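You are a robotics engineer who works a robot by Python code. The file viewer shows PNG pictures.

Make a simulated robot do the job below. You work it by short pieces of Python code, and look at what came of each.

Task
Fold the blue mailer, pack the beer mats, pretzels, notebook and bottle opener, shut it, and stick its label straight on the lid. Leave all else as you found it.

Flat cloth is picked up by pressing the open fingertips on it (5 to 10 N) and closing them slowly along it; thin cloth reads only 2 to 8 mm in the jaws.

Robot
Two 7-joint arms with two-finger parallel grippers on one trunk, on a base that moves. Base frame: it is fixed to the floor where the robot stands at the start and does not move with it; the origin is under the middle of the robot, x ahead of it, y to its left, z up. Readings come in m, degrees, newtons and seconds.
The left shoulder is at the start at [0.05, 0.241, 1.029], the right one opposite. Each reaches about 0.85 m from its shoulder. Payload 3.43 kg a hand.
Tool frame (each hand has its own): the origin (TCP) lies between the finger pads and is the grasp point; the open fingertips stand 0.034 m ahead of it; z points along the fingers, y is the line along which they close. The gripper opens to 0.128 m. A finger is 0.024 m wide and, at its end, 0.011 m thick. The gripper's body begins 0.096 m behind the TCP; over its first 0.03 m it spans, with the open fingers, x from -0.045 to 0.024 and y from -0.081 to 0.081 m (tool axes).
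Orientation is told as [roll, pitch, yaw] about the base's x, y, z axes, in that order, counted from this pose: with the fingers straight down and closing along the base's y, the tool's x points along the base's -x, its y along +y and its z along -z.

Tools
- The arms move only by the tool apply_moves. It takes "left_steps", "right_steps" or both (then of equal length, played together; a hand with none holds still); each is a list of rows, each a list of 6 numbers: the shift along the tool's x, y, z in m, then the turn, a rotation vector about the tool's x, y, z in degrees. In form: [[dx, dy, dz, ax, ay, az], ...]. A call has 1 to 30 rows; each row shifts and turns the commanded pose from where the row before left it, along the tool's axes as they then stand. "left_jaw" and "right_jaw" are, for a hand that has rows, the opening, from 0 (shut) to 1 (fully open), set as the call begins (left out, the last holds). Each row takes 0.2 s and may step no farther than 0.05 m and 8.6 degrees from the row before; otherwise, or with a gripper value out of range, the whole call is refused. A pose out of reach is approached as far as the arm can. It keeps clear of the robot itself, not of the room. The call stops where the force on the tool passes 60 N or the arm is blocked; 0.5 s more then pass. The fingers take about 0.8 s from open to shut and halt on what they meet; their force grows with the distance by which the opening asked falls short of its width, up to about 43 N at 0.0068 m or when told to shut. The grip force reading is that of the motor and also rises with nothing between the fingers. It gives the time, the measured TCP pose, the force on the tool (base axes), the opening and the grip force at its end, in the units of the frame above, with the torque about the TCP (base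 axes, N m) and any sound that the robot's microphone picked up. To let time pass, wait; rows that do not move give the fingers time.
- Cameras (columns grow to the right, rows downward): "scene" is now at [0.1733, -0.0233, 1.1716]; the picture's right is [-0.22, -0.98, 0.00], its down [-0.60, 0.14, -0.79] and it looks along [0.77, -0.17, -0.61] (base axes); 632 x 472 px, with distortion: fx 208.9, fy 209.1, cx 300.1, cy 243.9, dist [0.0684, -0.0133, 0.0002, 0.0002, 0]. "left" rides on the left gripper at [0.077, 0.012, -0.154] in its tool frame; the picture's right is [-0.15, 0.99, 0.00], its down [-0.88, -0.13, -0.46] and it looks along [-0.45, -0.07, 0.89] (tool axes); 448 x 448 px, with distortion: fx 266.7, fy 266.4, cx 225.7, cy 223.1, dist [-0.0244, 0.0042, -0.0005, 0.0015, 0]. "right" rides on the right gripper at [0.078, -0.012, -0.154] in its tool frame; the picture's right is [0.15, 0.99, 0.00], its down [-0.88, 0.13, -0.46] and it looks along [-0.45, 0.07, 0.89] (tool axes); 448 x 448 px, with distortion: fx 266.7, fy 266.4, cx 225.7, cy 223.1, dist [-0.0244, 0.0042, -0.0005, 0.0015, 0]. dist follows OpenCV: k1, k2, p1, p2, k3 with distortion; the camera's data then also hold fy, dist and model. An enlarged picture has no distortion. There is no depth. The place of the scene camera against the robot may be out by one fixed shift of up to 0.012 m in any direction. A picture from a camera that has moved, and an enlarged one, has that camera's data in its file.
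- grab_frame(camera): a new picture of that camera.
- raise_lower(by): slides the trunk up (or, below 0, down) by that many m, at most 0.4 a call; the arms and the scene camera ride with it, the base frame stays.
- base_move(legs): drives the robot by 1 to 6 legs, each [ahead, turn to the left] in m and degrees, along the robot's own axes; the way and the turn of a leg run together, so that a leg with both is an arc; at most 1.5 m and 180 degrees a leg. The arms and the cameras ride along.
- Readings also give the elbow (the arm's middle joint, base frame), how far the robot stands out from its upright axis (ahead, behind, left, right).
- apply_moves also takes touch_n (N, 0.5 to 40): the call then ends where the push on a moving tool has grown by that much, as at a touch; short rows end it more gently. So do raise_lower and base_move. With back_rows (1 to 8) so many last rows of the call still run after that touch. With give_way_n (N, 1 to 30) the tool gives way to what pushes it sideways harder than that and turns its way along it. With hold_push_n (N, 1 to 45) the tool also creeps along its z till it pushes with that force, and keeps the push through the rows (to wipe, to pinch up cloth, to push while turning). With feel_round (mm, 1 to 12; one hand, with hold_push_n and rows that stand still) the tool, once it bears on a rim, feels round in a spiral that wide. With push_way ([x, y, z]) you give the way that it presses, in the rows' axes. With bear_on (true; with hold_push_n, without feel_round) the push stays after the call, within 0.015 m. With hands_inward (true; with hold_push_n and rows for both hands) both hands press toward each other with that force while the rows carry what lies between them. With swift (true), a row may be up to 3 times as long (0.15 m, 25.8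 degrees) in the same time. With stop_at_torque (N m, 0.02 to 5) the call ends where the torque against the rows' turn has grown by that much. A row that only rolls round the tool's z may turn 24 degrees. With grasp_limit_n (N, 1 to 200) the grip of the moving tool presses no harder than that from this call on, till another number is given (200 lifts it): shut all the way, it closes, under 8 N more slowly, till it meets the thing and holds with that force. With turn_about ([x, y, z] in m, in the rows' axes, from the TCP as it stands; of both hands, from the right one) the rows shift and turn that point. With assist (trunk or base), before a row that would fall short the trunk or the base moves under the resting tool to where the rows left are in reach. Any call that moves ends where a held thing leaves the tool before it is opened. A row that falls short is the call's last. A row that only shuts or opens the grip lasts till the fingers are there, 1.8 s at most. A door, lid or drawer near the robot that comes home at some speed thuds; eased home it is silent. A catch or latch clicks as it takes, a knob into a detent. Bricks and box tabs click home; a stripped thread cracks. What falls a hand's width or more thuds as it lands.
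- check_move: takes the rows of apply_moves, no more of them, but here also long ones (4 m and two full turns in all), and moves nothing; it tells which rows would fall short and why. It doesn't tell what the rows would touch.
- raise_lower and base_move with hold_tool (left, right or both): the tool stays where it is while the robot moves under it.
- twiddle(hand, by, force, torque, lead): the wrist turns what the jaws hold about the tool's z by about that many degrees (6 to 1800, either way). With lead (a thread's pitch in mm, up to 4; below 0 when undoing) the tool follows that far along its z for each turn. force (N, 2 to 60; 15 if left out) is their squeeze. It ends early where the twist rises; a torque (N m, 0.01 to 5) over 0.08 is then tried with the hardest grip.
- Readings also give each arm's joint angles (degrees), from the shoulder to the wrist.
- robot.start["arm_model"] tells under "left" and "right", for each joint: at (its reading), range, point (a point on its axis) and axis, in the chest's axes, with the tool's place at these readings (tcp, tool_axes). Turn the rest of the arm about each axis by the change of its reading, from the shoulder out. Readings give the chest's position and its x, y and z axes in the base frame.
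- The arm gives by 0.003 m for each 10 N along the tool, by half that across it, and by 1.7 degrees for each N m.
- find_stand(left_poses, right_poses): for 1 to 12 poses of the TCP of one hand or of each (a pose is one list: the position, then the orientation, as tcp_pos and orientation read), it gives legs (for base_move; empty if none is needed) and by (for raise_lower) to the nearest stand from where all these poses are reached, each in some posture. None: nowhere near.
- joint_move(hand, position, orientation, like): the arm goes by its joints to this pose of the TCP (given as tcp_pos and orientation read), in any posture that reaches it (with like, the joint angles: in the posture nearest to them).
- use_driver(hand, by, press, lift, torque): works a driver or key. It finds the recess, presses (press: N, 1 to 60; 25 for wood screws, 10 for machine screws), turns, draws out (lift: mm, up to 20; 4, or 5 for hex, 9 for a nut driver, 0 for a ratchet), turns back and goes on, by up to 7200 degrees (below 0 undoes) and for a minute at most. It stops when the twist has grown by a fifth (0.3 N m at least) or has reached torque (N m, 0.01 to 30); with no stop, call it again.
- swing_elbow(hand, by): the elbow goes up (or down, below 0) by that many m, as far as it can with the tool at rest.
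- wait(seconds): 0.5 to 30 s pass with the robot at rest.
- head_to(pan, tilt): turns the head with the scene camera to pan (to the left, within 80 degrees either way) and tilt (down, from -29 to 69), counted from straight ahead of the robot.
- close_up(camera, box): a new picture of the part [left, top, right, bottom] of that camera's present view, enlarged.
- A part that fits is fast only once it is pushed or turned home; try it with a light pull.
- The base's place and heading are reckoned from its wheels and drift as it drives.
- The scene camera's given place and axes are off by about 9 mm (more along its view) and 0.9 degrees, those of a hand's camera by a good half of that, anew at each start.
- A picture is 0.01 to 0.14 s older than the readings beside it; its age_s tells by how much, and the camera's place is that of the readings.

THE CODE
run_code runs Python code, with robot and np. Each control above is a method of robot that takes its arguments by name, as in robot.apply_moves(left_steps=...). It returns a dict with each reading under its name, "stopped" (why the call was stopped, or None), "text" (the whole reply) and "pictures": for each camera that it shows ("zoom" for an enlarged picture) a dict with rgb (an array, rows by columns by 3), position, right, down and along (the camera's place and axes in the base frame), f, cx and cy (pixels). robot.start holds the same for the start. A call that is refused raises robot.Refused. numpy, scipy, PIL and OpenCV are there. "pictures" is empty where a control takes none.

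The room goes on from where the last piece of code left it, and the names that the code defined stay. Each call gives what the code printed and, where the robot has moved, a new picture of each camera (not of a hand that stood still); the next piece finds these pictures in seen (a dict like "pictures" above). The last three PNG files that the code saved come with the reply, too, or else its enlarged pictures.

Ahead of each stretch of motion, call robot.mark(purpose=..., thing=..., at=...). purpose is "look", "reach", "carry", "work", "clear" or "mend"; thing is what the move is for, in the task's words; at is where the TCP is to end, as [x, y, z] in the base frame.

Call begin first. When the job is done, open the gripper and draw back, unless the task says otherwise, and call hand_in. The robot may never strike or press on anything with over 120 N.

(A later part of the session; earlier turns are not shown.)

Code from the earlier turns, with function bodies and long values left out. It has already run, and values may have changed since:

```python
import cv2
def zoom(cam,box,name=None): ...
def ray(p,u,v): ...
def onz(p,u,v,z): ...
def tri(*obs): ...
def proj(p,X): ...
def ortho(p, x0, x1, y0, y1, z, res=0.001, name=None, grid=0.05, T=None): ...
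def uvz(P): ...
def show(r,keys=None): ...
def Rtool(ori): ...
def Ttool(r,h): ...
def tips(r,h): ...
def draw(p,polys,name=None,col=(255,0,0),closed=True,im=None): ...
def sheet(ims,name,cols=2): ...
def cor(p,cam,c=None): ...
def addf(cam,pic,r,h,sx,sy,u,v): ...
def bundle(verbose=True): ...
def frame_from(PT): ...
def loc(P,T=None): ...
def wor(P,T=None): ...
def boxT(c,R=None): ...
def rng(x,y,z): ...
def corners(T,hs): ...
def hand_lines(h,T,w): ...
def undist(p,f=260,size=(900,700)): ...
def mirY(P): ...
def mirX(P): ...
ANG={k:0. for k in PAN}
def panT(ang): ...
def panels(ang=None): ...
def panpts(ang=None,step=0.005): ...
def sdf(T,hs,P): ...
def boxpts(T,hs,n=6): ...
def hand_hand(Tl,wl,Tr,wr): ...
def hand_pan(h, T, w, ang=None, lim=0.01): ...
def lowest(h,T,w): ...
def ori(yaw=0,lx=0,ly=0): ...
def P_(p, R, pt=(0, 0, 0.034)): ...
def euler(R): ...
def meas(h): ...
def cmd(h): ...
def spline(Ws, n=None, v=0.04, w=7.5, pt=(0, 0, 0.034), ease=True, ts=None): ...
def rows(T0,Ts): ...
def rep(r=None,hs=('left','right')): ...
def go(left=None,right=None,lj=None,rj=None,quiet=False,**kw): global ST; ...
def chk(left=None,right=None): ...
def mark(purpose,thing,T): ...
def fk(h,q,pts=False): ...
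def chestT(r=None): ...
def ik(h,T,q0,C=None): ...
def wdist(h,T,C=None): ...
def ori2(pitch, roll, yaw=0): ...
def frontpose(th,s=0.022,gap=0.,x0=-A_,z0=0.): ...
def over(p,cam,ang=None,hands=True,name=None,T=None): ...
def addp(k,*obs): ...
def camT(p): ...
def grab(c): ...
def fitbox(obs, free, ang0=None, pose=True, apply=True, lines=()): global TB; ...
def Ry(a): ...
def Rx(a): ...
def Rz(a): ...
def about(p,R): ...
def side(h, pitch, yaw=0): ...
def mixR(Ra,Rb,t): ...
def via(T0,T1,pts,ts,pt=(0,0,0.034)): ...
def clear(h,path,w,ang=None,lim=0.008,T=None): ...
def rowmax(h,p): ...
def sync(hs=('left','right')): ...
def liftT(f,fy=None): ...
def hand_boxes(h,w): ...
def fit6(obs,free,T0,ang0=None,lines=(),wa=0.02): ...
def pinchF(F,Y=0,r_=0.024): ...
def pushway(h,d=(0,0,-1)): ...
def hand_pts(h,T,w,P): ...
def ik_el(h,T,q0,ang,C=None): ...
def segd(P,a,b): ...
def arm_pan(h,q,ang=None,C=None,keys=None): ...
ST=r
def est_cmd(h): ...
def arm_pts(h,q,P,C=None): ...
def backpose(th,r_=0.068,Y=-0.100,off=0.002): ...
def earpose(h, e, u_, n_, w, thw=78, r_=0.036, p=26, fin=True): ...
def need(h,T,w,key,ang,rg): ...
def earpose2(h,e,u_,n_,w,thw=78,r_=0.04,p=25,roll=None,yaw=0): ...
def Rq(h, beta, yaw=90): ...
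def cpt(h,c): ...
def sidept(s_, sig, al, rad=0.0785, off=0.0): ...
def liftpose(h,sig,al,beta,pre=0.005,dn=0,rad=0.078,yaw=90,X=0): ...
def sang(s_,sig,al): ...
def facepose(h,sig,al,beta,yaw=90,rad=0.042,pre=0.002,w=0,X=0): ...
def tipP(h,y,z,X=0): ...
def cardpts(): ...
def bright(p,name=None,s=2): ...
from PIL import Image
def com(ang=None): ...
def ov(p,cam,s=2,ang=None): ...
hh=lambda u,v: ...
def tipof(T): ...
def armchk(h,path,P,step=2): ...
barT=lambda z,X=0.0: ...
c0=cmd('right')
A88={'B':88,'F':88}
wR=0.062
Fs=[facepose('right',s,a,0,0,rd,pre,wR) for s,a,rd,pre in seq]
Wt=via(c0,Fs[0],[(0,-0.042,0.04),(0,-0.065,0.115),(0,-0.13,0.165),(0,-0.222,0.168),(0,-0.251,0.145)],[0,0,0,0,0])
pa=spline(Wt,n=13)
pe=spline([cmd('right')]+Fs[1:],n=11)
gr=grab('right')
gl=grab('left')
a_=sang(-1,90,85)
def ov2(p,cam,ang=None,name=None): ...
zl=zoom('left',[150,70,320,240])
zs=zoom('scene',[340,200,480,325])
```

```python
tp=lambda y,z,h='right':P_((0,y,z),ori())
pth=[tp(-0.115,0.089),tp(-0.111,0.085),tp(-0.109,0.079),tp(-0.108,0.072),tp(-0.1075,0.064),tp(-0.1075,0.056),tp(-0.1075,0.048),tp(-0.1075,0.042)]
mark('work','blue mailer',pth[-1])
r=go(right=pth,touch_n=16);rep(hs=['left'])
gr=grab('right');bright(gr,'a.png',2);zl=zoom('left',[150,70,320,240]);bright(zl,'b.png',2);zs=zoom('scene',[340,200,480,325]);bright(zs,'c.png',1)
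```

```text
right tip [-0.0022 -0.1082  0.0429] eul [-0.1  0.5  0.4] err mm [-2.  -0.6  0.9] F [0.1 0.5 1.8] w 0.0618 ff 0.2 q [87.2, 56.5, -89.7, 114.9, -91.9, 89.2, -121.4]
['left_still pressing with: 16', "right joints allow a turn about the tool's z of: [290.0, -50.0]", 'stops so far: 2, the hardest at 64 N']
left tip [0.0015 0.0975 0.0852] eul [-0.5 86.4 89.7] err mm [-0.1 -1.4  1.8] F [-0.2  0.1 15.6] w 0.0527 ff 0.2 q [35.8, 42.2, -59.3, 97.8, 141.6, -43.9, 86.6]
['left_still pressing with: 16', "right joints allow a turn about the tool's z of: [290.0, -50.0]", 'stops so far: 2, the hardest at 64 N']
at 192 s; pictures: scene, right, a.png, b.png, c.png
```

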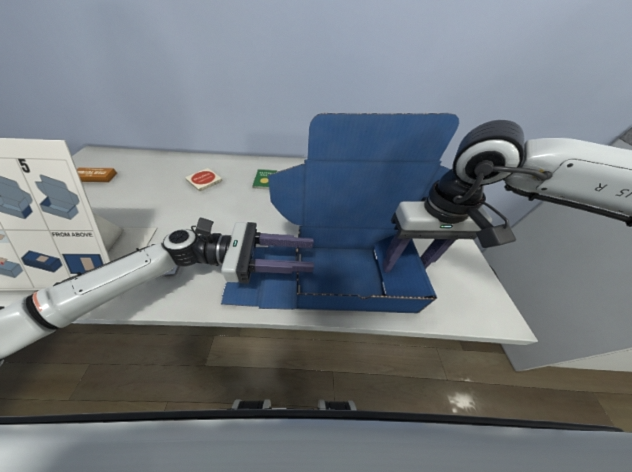

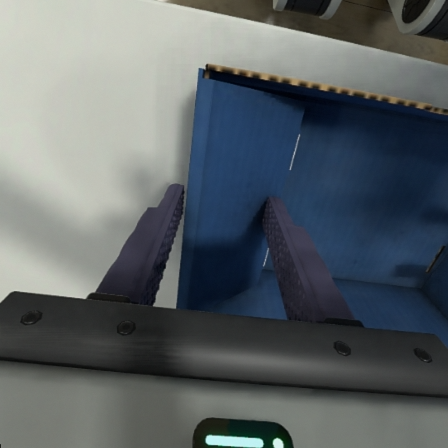

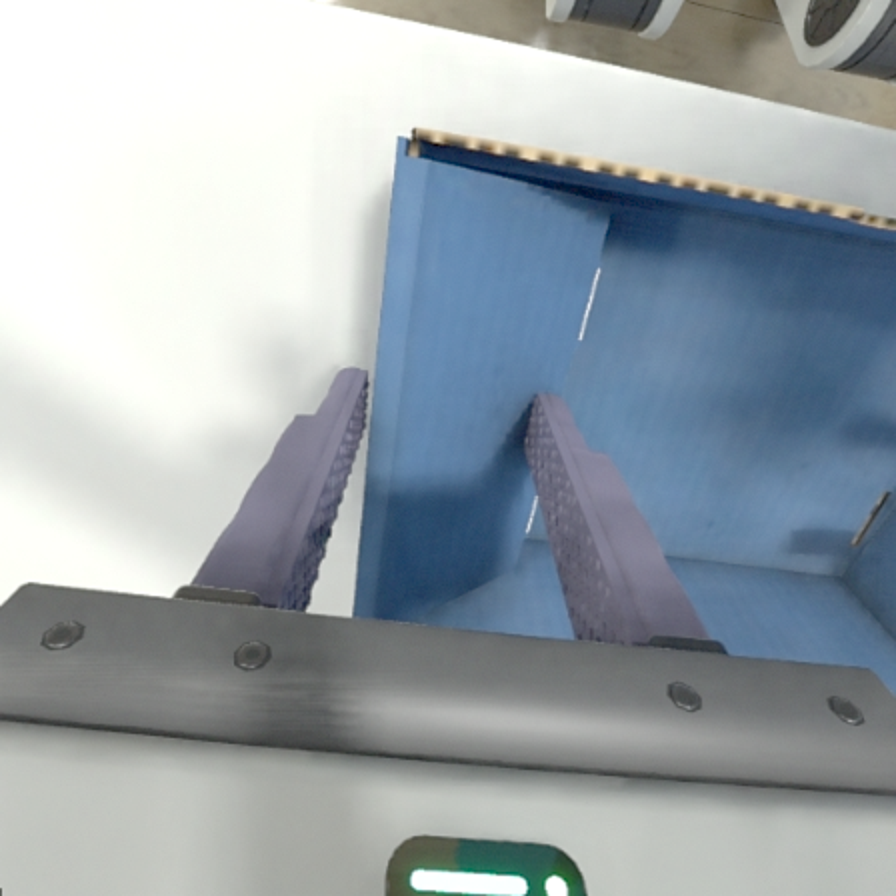

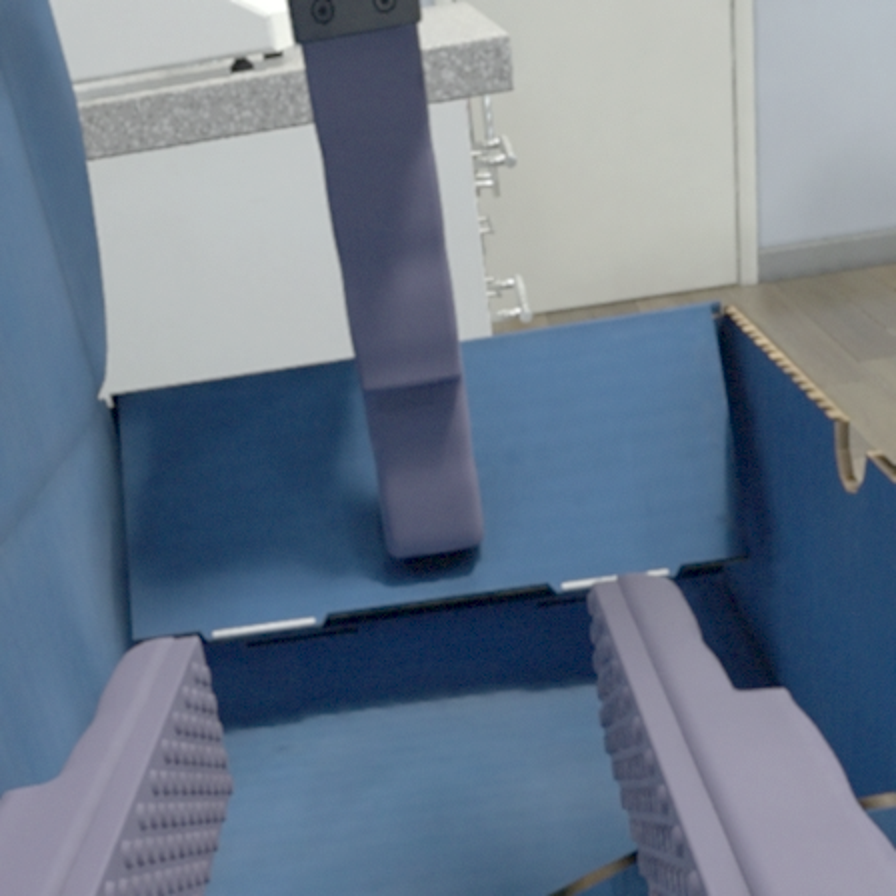

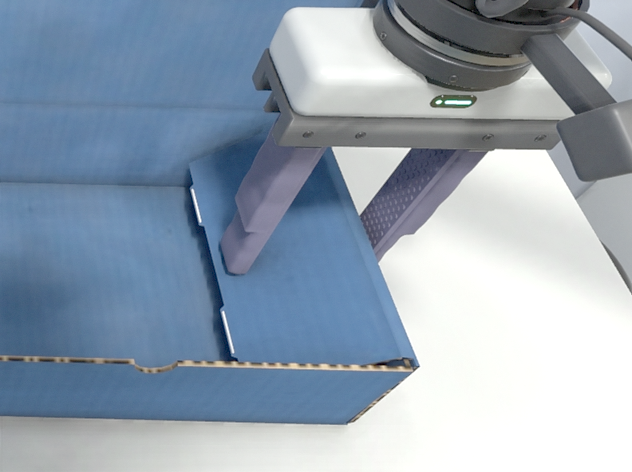

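```python
pth=[tp(-0.111,0.038),tp(-0.118,0.032),tp(-0.125,0.028),tp(-0.130,0.025)]
mark('work','blue mailer',pth[-1])
r=go(right=pth,touch_n=16)
if not r['stopped']:
    r=go(right=[tp(-0.1305,0.022)],rj=0.0,grasp_limit_n=22)
rep(hs=['left'])
gr=grab('right');bright(gr,'a.png',2);zl=zoom('left',[150,70,320,240]);bright(zl,'b.png',2);zs=zoom('scene',[340,200,480,325]);bright(zs,'c.png',1)
```

```text
right tip [-0.0011 -0.1326  0.0271] eul [-0.   0.5  0.4] err mm [-0.8 -2.6  2.1] F [-0.2  1.9  2.9] w 0.0621 ff 0.7 q [85.1, 59.9, -90.5, 114.3, -93.7, 87.1, -125.3]
['left_still pressing with: 16', "right joints allow a turn about the tool's z of: [290.0, -40.0]", 'stops so far: 2, the hardest at 64 N']
right tip [-0.0016 -0.132   0.0244] eul [0.1 0.2 0.4] err mm [-1.5 -1.6  2.4] F [1.2 1.2 1.3] w 0.0489 ff 1.1 q [84.7, 60.2, -90.6, 114.8, -94.3, 86.4, -124.9]
['left_still pressing with: 16', "right joints allow a turn about the tool's z of: [290.0, -40.0]", 'stops so far: 2, the hardest at 64 N']
left tip [0.0015 0.0976 0.0852] eul [-0.3 86.4 89.9] err mm [-0.1 -1.3  1.8] F [-2.  -0.6 15.8] w 0.0527 ff 0.1 q [35.8, 42.2, -59.3, 97.8, 141.6, -43.9, 86.6]
['left_still pressing with: 16', "right joints allow a turn about the tool's z of: [290.0, -40.0]", 'stops so far: 2, the hardest at 64 N']
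at 196 s; pictures: scene, right, a.png, b.png, c.png
```

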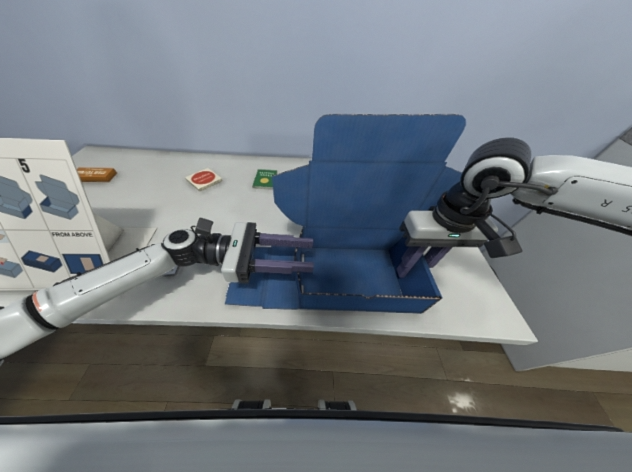

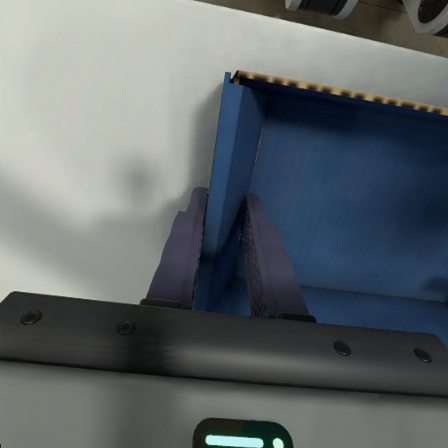

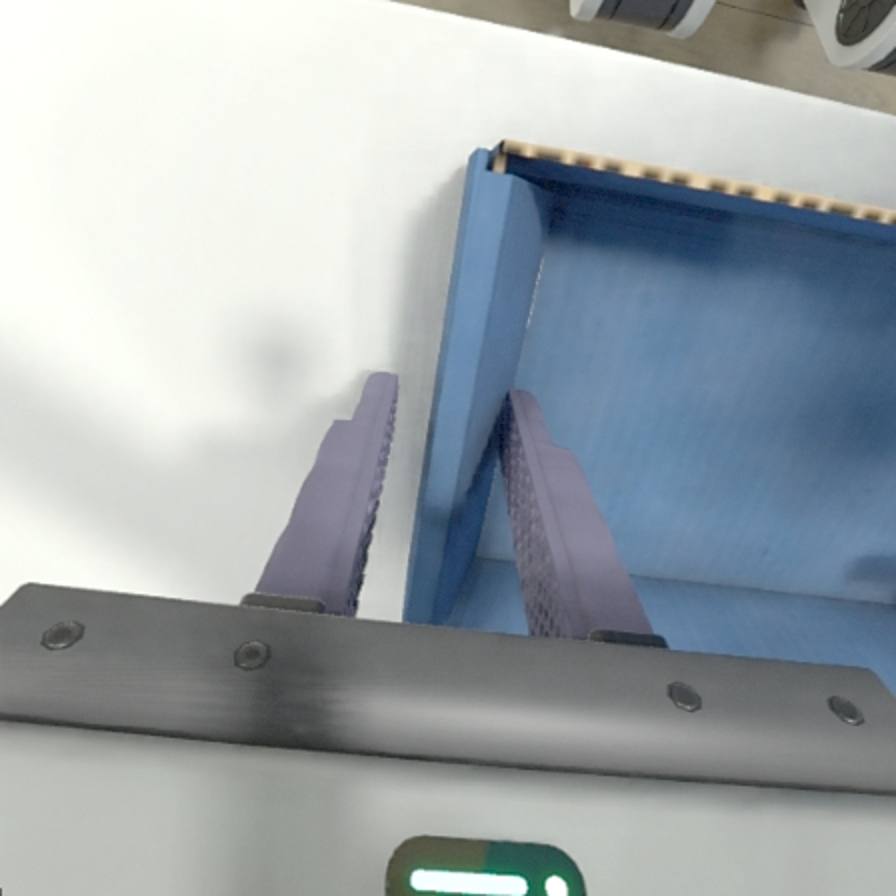

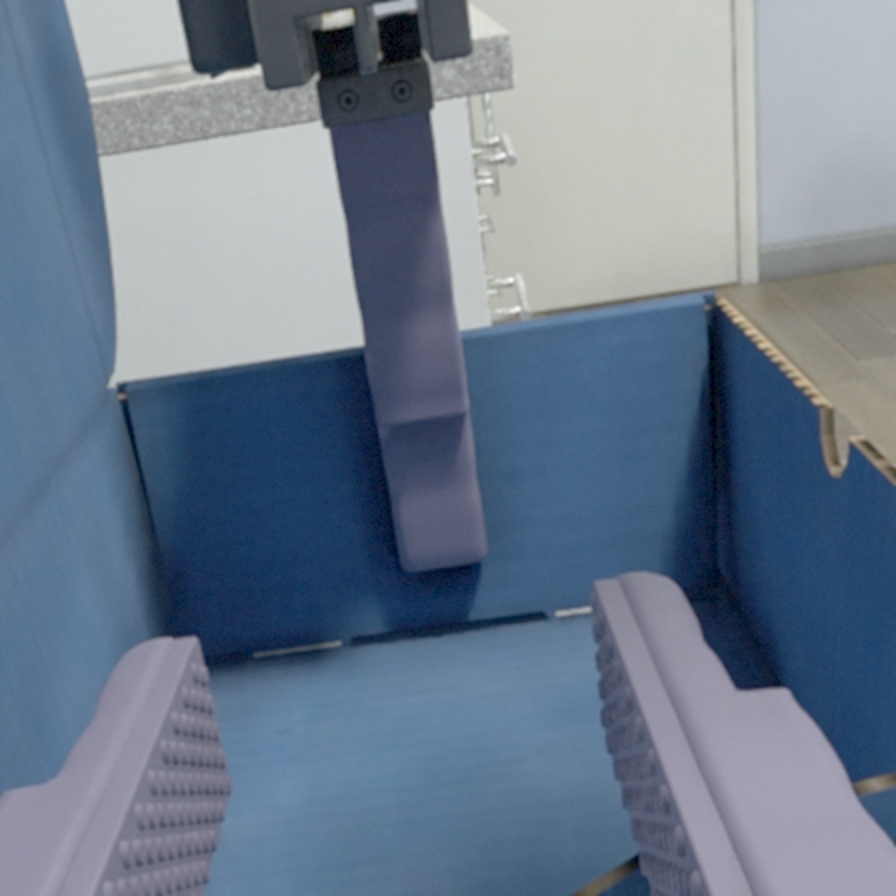

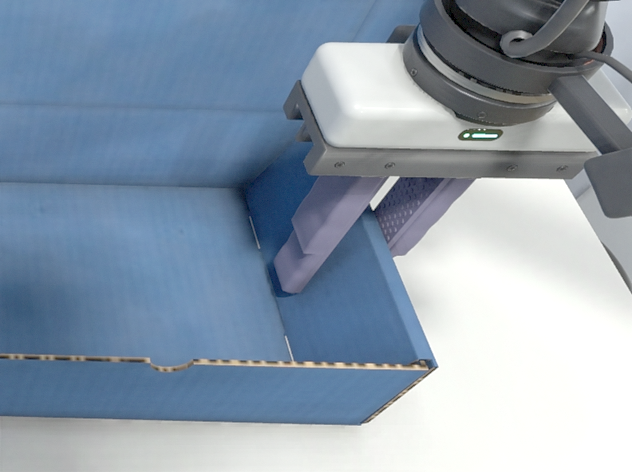

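```python
r=robot.wait(seconds=0.5);ST=r;rep()
print(r['text'][-400:])
gr=grab('right');bright(gr,'a.png',2);zl=zoom('left',[150,70,320,240]);bright(zl,'b.png',2);zs=zoom('scene',[280,200,460,335]);bright(zs,'c.png',1)
```

```text
left tip [0.0012 0.0984 0.0846] eul [ 0.2 86.4 90.4] err mm [-0.4 -0.5  1.2] F [-0.4  1.1 15.7] w 0.053 ff 0.1 q [35.7, 42.2, -59.3, 97.7, 141.6, -44.0, 86.6]
right tip [-0.0018 -0.1323  0.0245] eul [0.5 0.5 0.4] err mm [-1.5 -2.1  2.5] F [-1.1  0.4  1.7] w 0.0236 ff 18.9 q [84.6, 60.4, -90.4, 114.5, -93.8, 86.4, -125.4]
['left_mean force: [-0.58, 0.52, 15.24]', 'left_still pressing with: 16', 'right_mean force: [-1.15, 1.26, 1.95]', 'stops so far: 2, the hardest at 64 N']
90.4, 114.5, -93.8, 86.4, -125.4]
right_elbow: [0.6956, -0.9637, 1.1005]
trunk travel left (down, up): [-0.282, 0.12]
robot x, y, heading: [0.3451, -0.5401, 15.7]
stands out: [0.479, 0.28, 0.51, 0.562]
chest position: [0.3448, -0.5431, 1.1116]
chest axes: [[0.9616, 0.2745, 0.0013], [-0.2745, 0.9616, -0.0002], [-0.0013, -0.0002, 1.0]]
head pan, tilt: [0.0, 52.1]
stops so far: 2, the hardest at 64 N
at 197 s; pictures: scene, right, a.png, b.png, c.png
```

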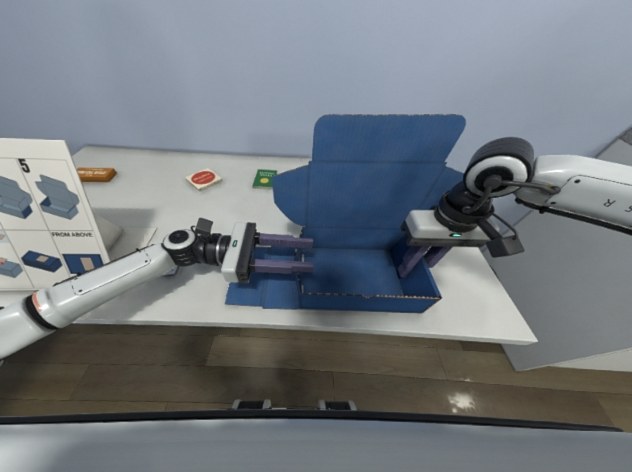

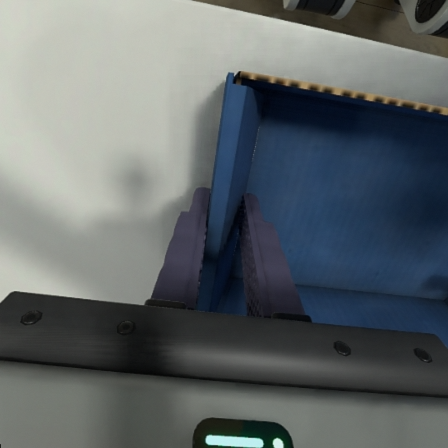

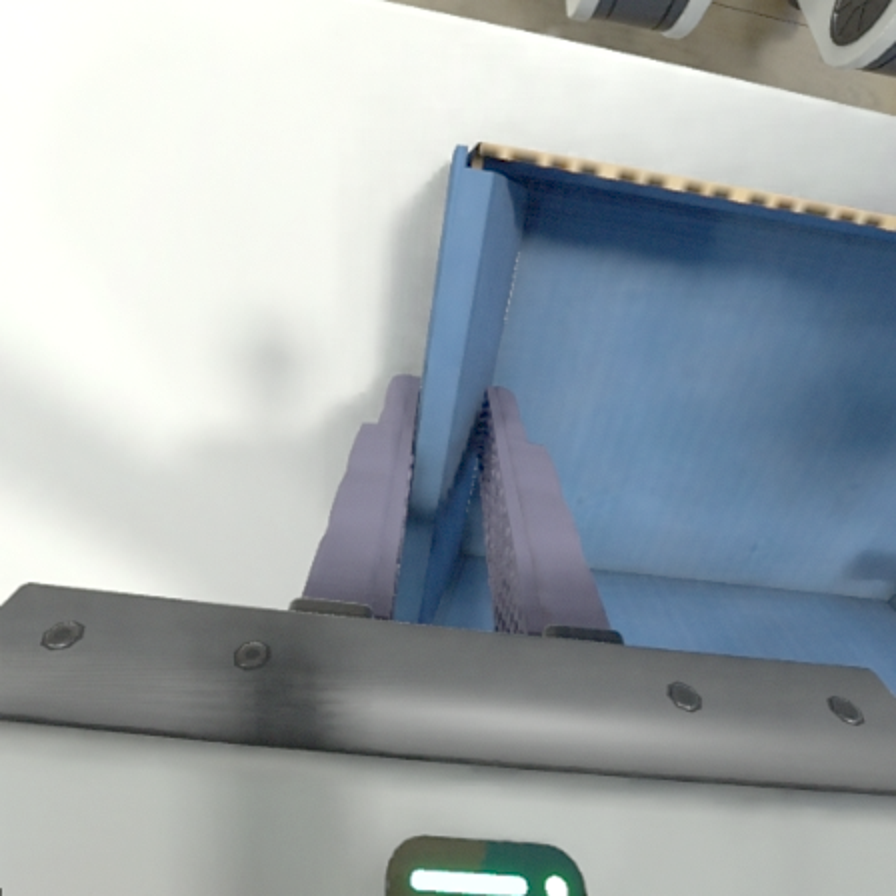

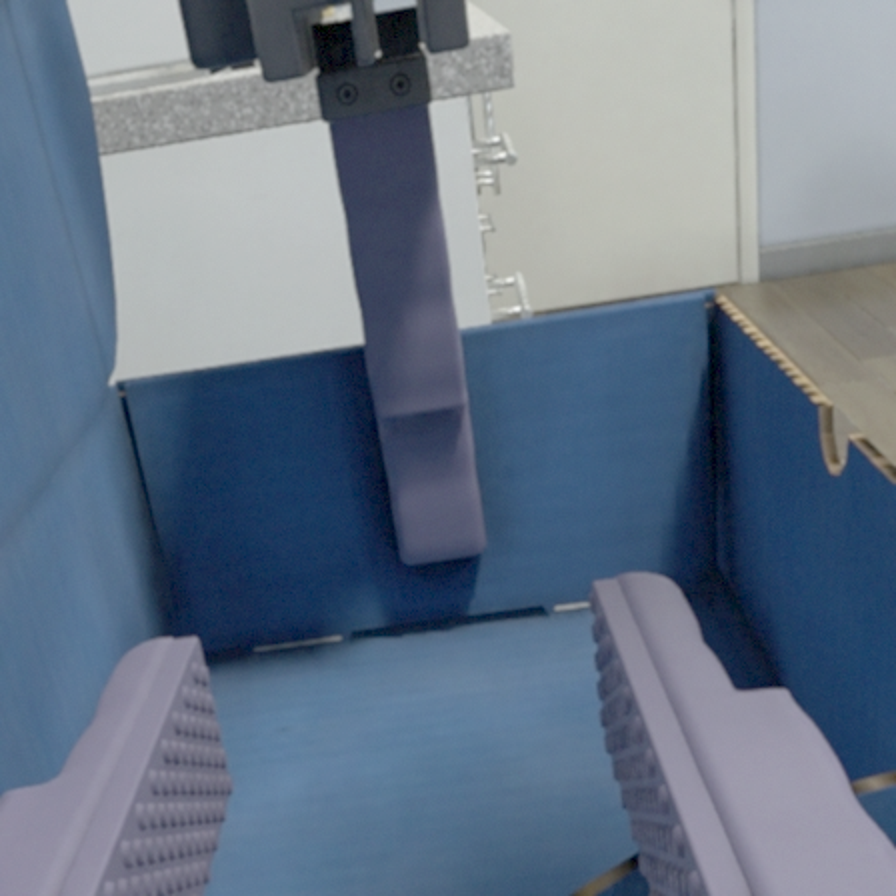

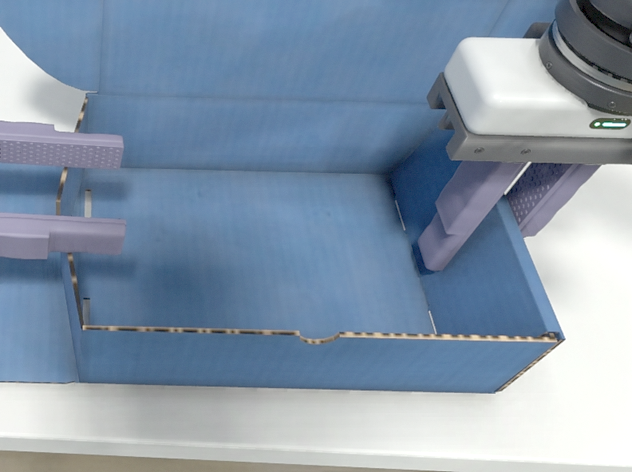

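```python
r=go(right=[cmd('right')]*4,rj=0.0,grasp_limit_n=200);rep(hs=['left'])
gr=grab('right');bright(gr,'a.png',2);zl=zoom('left',[150,70,320,240]);bright(zl,'b.png',2);zs=zoom('scene',[280,200,460,335]);bright(zs,'c.png',1)
```

```text
right tip [-0.0022 -0.1356  0.0237] eul [-0.3  0.5 -0. ] err mm [-1.9 -4.9  1.7] F [ 1.5 -5.6  3.7] w 0.0084 ff 41.4 q [84.8, 60.4, -90.4, 114.5, -94.1, 87.2, -125.2]
['left_mean force: [-0.87, 1.1, 15.05]', 'left_still pressing with: 16', 'right_mean force: [1.0, -4.63, 3.8]', "right joints allow a turn about the tool's z of: [290.0, -40.0]", 'stops so far: 2, the hardest at 64 N']
left tip [0.0014 0.0984 0.0845] eul [-0.3 86.3 90. ] err mm [-0.3 -0.6  1.2] F [-0.2  0.1 15.4] w 0.0529 ff 0.1 q [35.8, 42.3, -59.3, 97.7, 141.6, -43.9, 86.6]
['left_mean force: [-0.87, 1.1, 15.05]', 'left_still pressing with: 16', 'right_mean force: [1.0, -4.63, 3.8]', "right joints allow a turn about the tool's z of: [290.0, -40.0]", 'stops so far: 2, the hardest at 64 N']
at 198 s; pictures: scene, right, a.png, b.png, c.png
```

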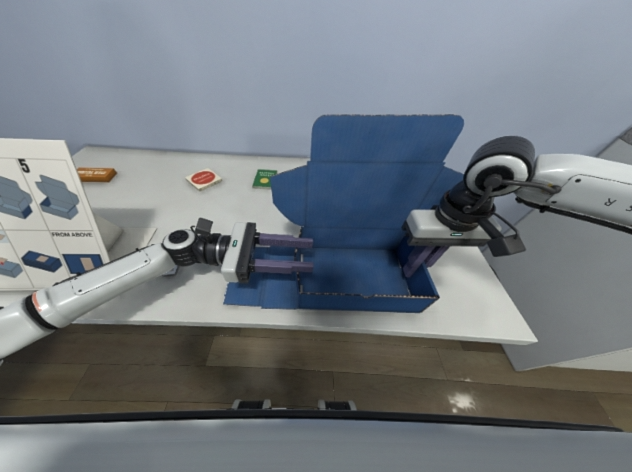

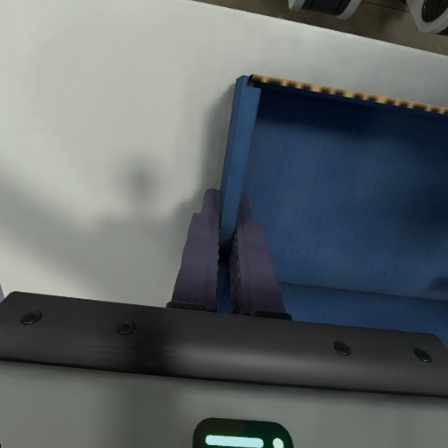

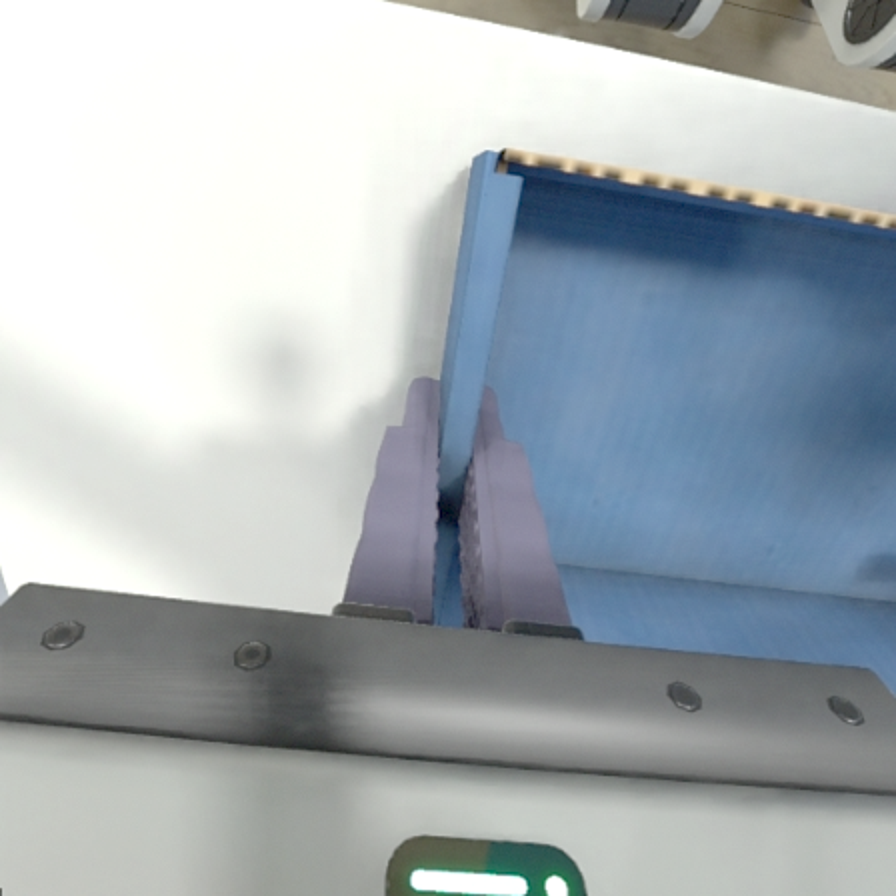

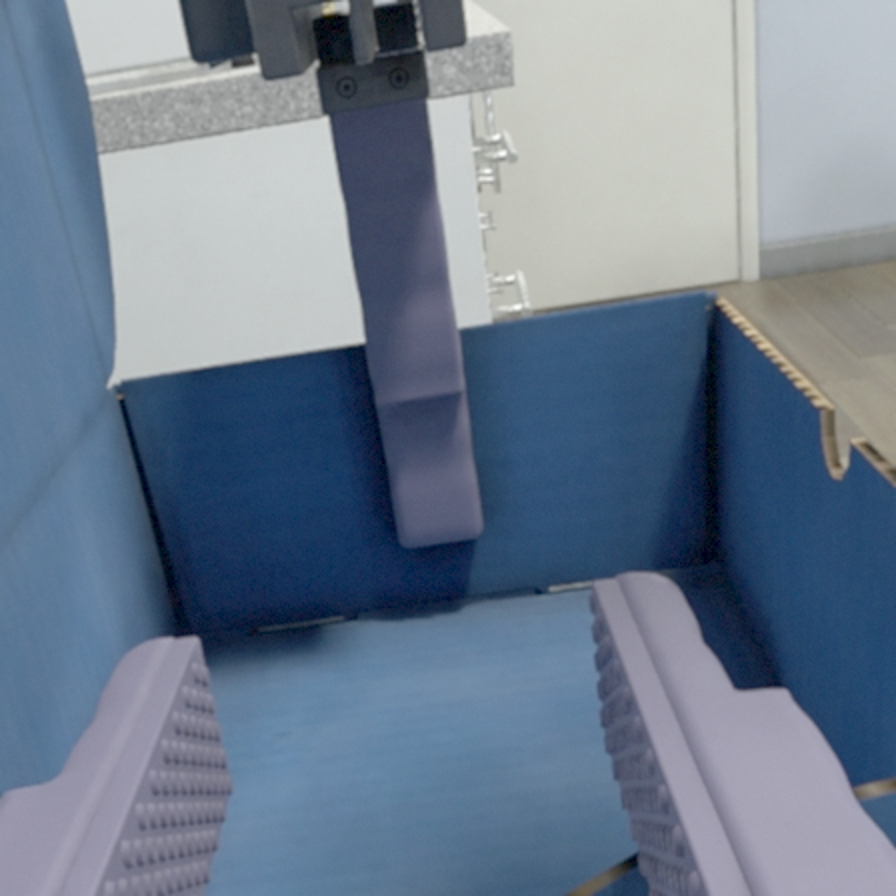

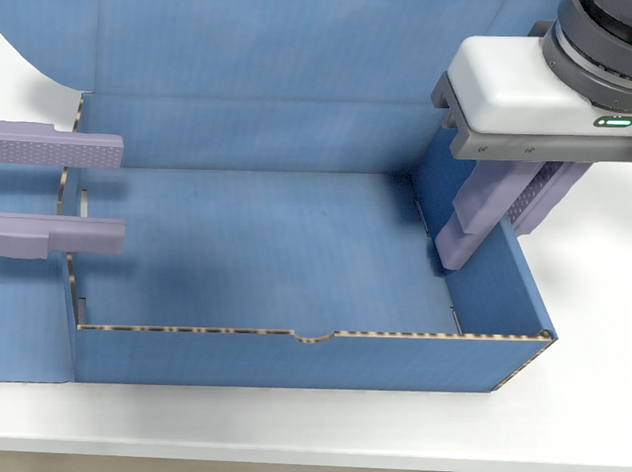

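```python
print(r['text'])
print([k for k in r if k not in ('pictures','text')])
z1=zoom('left',[185,160,280,215]);bright(z1,'a.png',2)
z2=zoom('scene',[385,245,435,305]);bright(z2,'b.png',2)
```

```text
time_s: 197.9
left_tcp_pos: [0.7442, -0.4317, 0.8693]
left_orientation: [-0.3, 86.3, 105.3]
left_wrist_force: [-0.2, 0.0, 15.4]
left_mean force: [-0.87, 1.1, 15.05]
left_still pressing with: 16
left_moment: [0.0, -0.03, 0.04]
left_gripper_width: 0.0529
left_finger_force: 0.1
left_joint angles: [35.8, 42.3, -59.3, 97.7, 141.6, -43.9, 86.6]
left_elbow: [0.4151, -0.0676, 0.9226]
right_tcp_pos: [0.812, -0.6907, 0.8403]
right_orientation: [-0.3, 0.5, 15.3]
right_wrist_force: [2.9, -5.0, 3.7]
right_mean force: [1.0, -4.63, 3.8]
right_moment: [0.1, 0.13, -0.14]
right_gripper_width: 0.0084
right_finger_force: 41.4
right_joint angles: [84.8, 60.4, -90.4, 114.5, -94.1, 87.2, -125.2]
right_elbow: [0.6956, -0.9637, 1.1005]
right joints allow a turn about the tool's z of: [290.0, -40.0]
trunk travel left (down, up): [-0.282, 0.12]
robot x, y, heading: [0.3452, -0.54, 15.7]
stands out: [0.479, 0.28, 0.51, 0.563]
chest position: [0.3449, -0.5435, 1.1116]
chest axes: [[0.9616, 0.2745, 0.0013], [-0.2745, 0.9616, 0.0003], [-0.0012, -0.0006, 1.0]]
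head pan, tilt: [0.0, 52.1]
stops so far: 2, the hardest at 64 N
['stopped', 'time_s', 'left_tcp_pos', 'left_orientation', 'left_wrist_force', 'left_mean force', 'left_still pressing with', 'left_moment', 'left_gripper_width', 'left_finger_force', 'left_joint angles', 'left_elbow', 'right_tcp_pos', 'right_orientation', 'right_wrist_force', 'right_mean force', 'right_moment', 'right_gripper_width', 'right_finger_force', 'right_joint angles', 'right_elbow', "right joints allow a turn about the tool's z of", 'trunk travel left (down, up)', 'robot x, y, heading', 'stands out', 'chest position', 'chest axes', 'head pan, tilt', 'stops so far']
at 198 s; pictures: a.png, b.png
```

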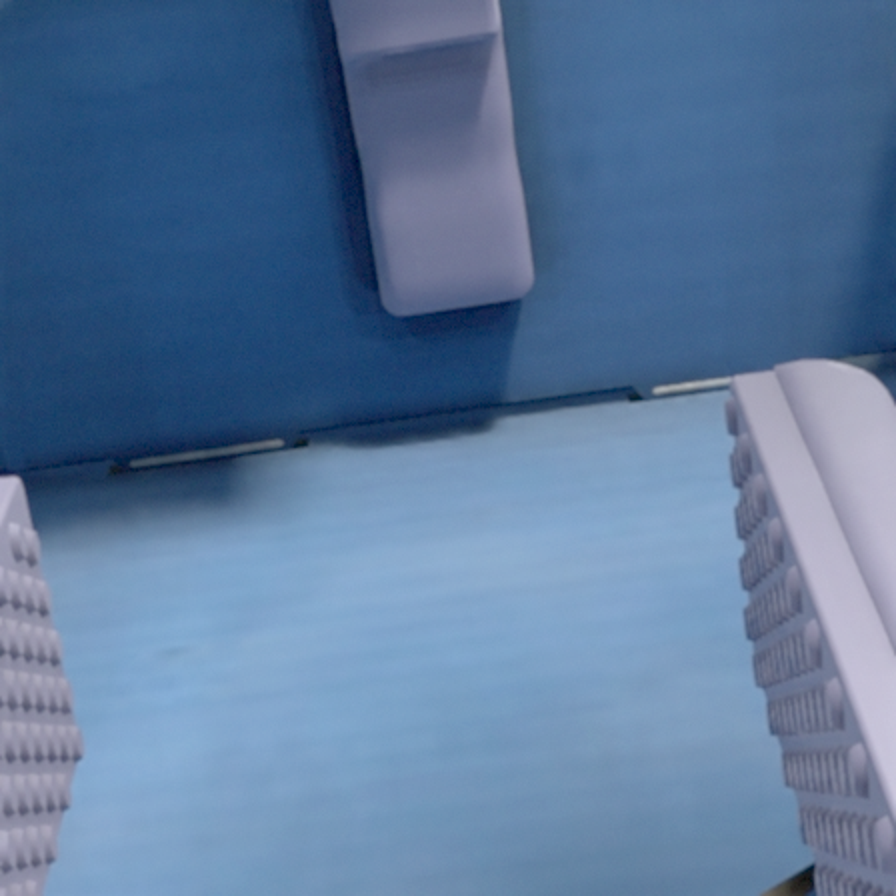

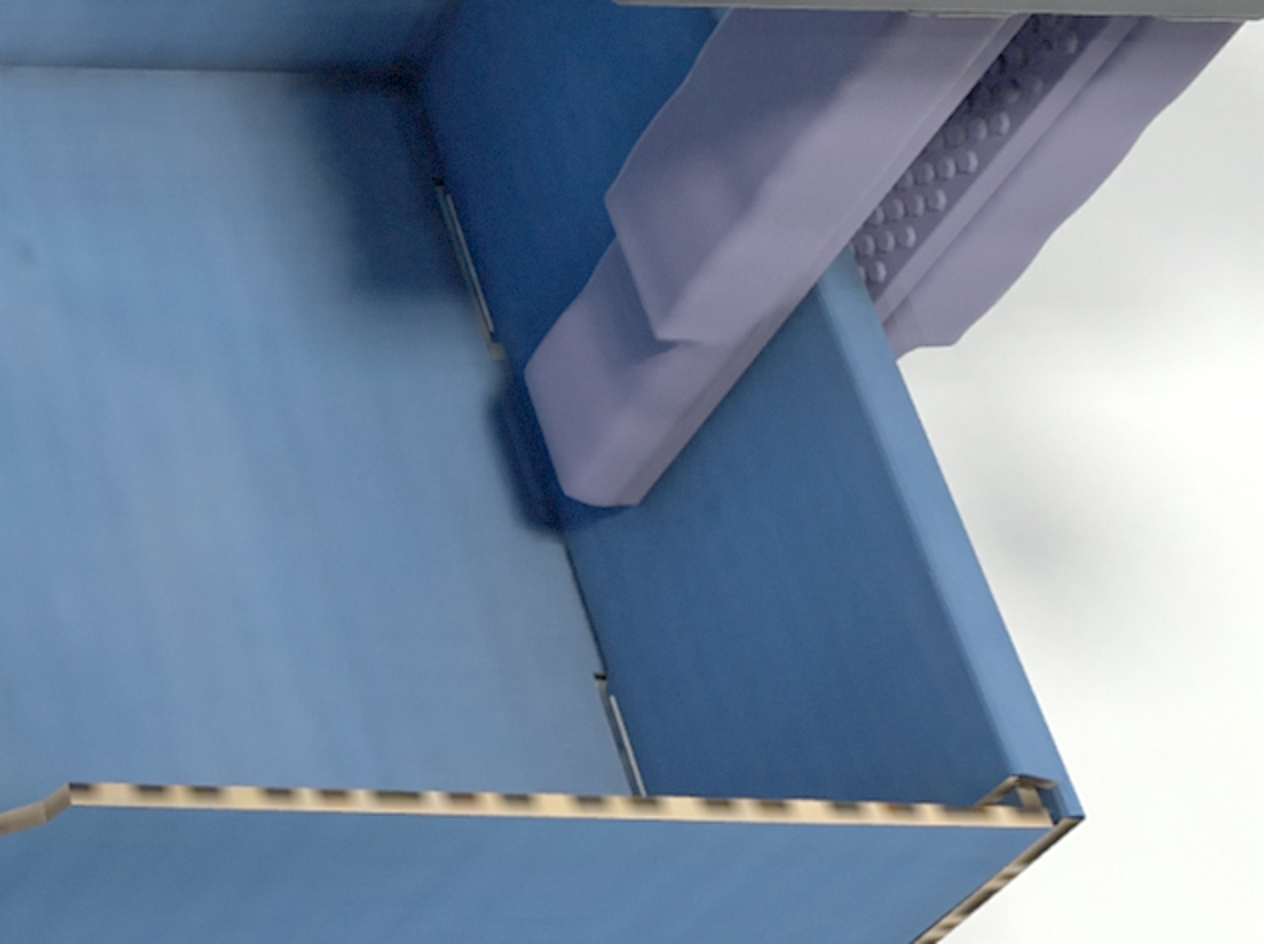

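```python
sync(['right']);c0=cmd('right')
pth=[c0]+[boxT((0,0,-0.003*k),np.eye(3))@c0 for k in range(1,6)]
mark('work','blue mailer',pth[-1])
r=go(right=pth,rj=0.0,grasp_limit_n=18,touch_n=38);rep(hs=['left'])
z1=zoom('left',[185,160,280,215]);bright(z1,'a.png',2)
z2=zoom('scene',[385,245,435,305]);bright(z2,'b.png',2)
```

```text
right tip [ 0.0004 -0.1354  0.0174] eul [-0.5 -0.3 -0.2] err mm [2.  0.3 8.7] F [-0.5 -9.3 20. ] w 0.0091 ff 16.1 q [83.7, 60.2, -90.7, 114.5, -95.8, 86.0, -124.7]
['left_still pressing with: 16', "right joints allow a turn about the tool's z of: [290.0, -40.0]", 'heard: click, click', 'stops so far: 2, the hardest at 64 N']
left tip [0.0014 0.0986 0.0848] eul [-2.  86.5 88.4] err mm [-0.3 -0.3  1.4] F [-0.1  1.8 15.7] w 0.0528 ff 0.1 q [35.7, 42.1, -59.2, 97.5, 141.7, -44.1, 86.4]
['left_still pressing with: 16', "right joints allow a turn about the tool's z of: [290.0, -40.0]", 'heard: click, click', 'stops so far: 2, the hardest at 64 N']
at 200 s; pictures: scene, right, a.png, b.png
```

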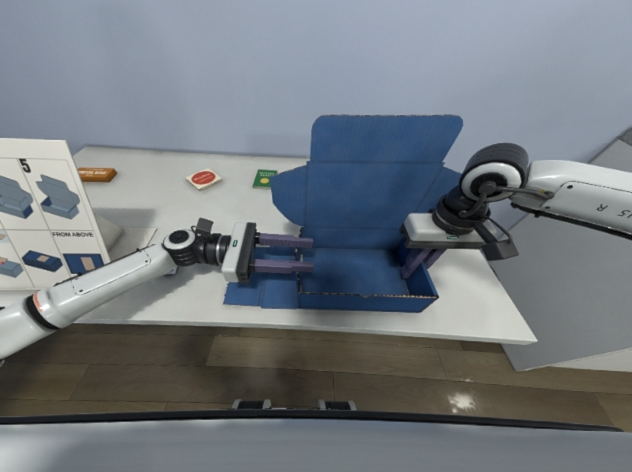

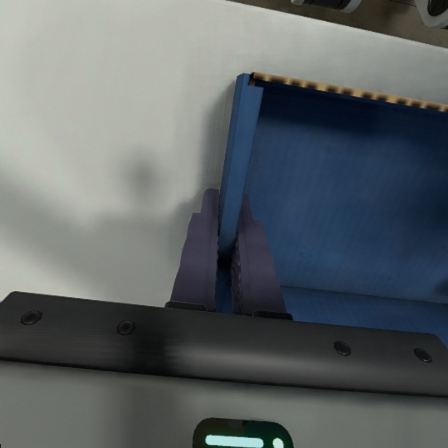

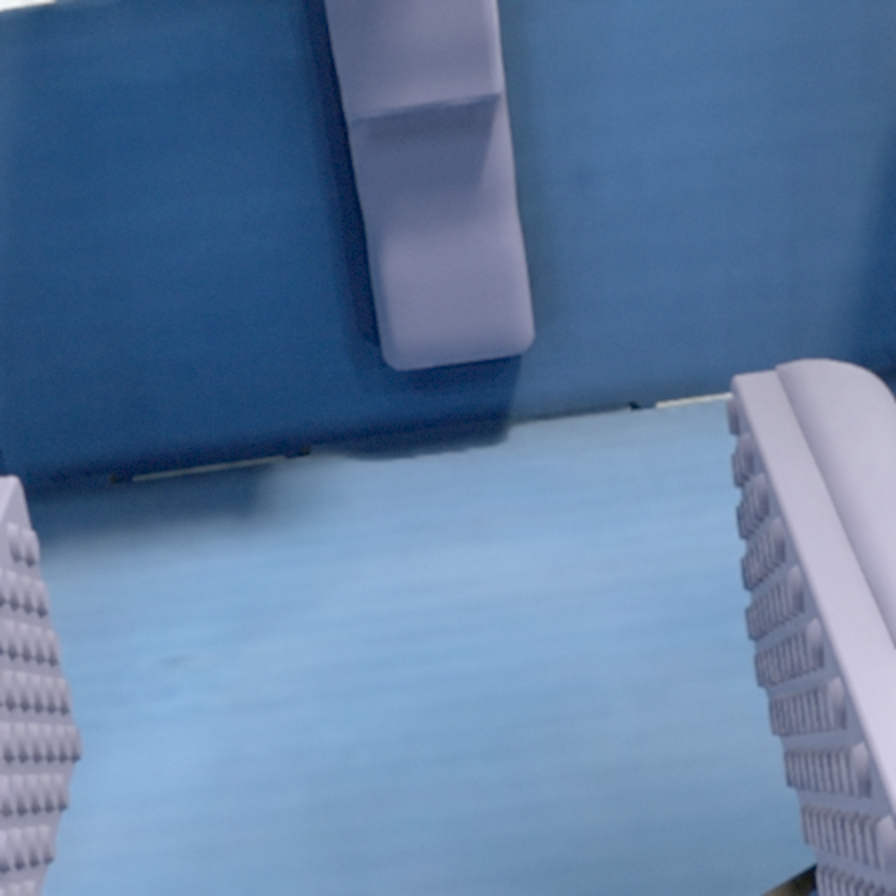

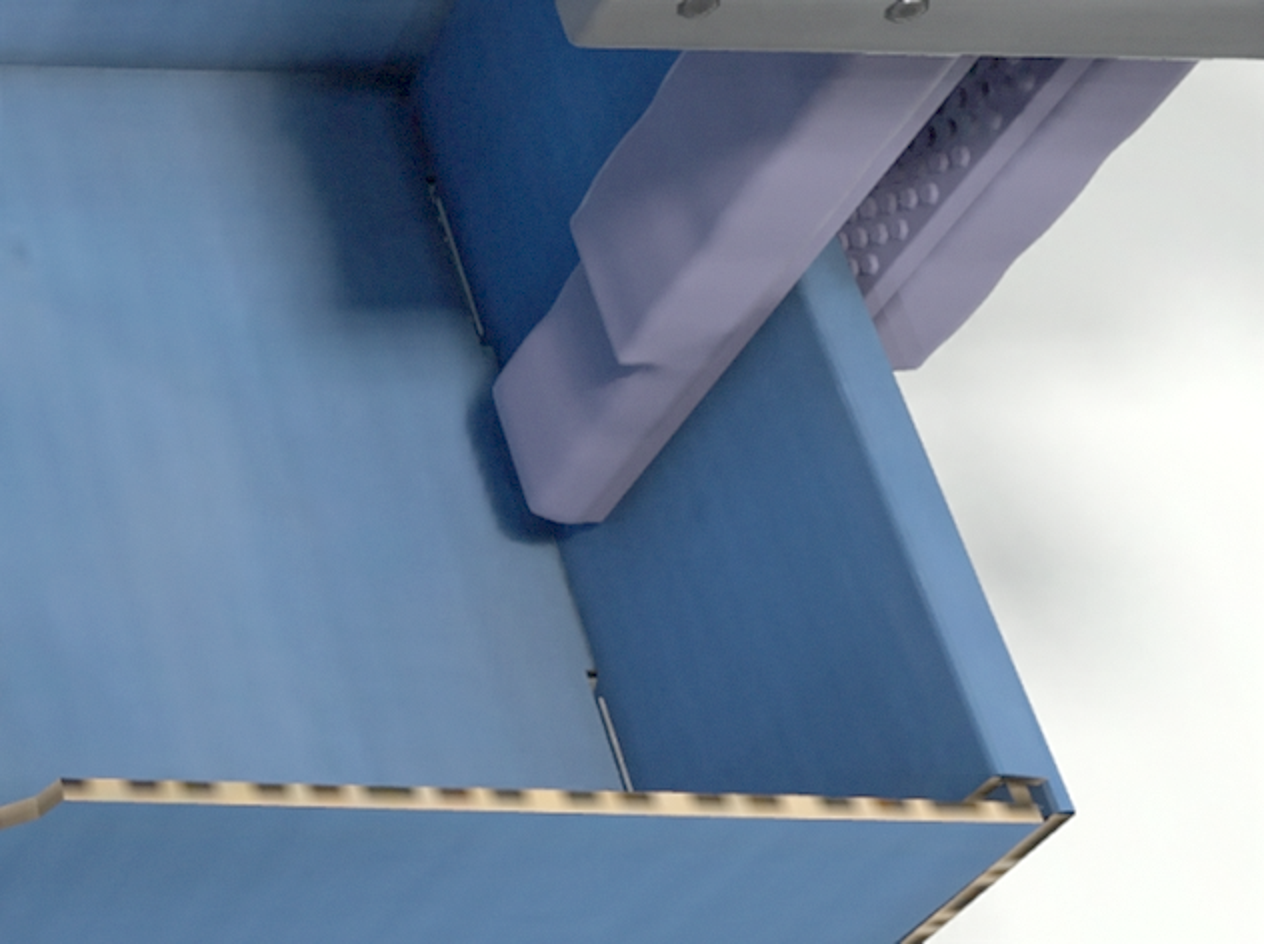

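```python
sync(['right'])
mark('work','blue mailer',cmd('right'))
r=go(right=[cmd('right')]*2,rj=0.0,grasp_limit_n=200,hold_push_n=26,bear_on=True)
ANG.update(SR=90,MR=90,IR=90,EFR=90,EBR=90)
gs=grab('scene');zs=zoom('scene',[215,215,365,325]);gr=grab('right')
Image.fromarray(ov(zs,'scene')).save('a.png');bright(zs,'b.png',2);ov2(gr,'right',None,'c.png')
for nm in ('Q0','Q1','Q2'):print(nm,np.round(globals()[nm],4)[:3,3],np.round(euler(globals()[nm][:3,:3]),1))
```

```text
right tip [ 0.0004 -0.1341  0.0159] eul [-0.4 -0.5  0.1] err mm [0. 0. 0.] F [-2.3 -6.9 23.4] w 0.0086 ff 42.7 q [83.6, 60.3, -90.7, 114.5, -95.9, 85.8, -124.9]
['left_mean force: [0.18, 0.88, 15.76]', 'left_still pressing with: 16', 'right_mean force: [0.15, -7.64, 23.01]', 'right_still pressing with: 26', "right joints allow a turn about the tool's z of: [290.0, -40.0]", 'stops so far: 2, the hardest at 64 N']
Q0 [ 0.     -0.3167  0.0486] [  0.  -3. -90.]
Q1 [ 0.     -0.3167  0.0311] [  0.  -3. -90.]
Q2 [ 0.     -0.3067  0.0316] [  0.  -3. -90.]
at 201 s; pictures: scene, a.png, b.png, c.png
```

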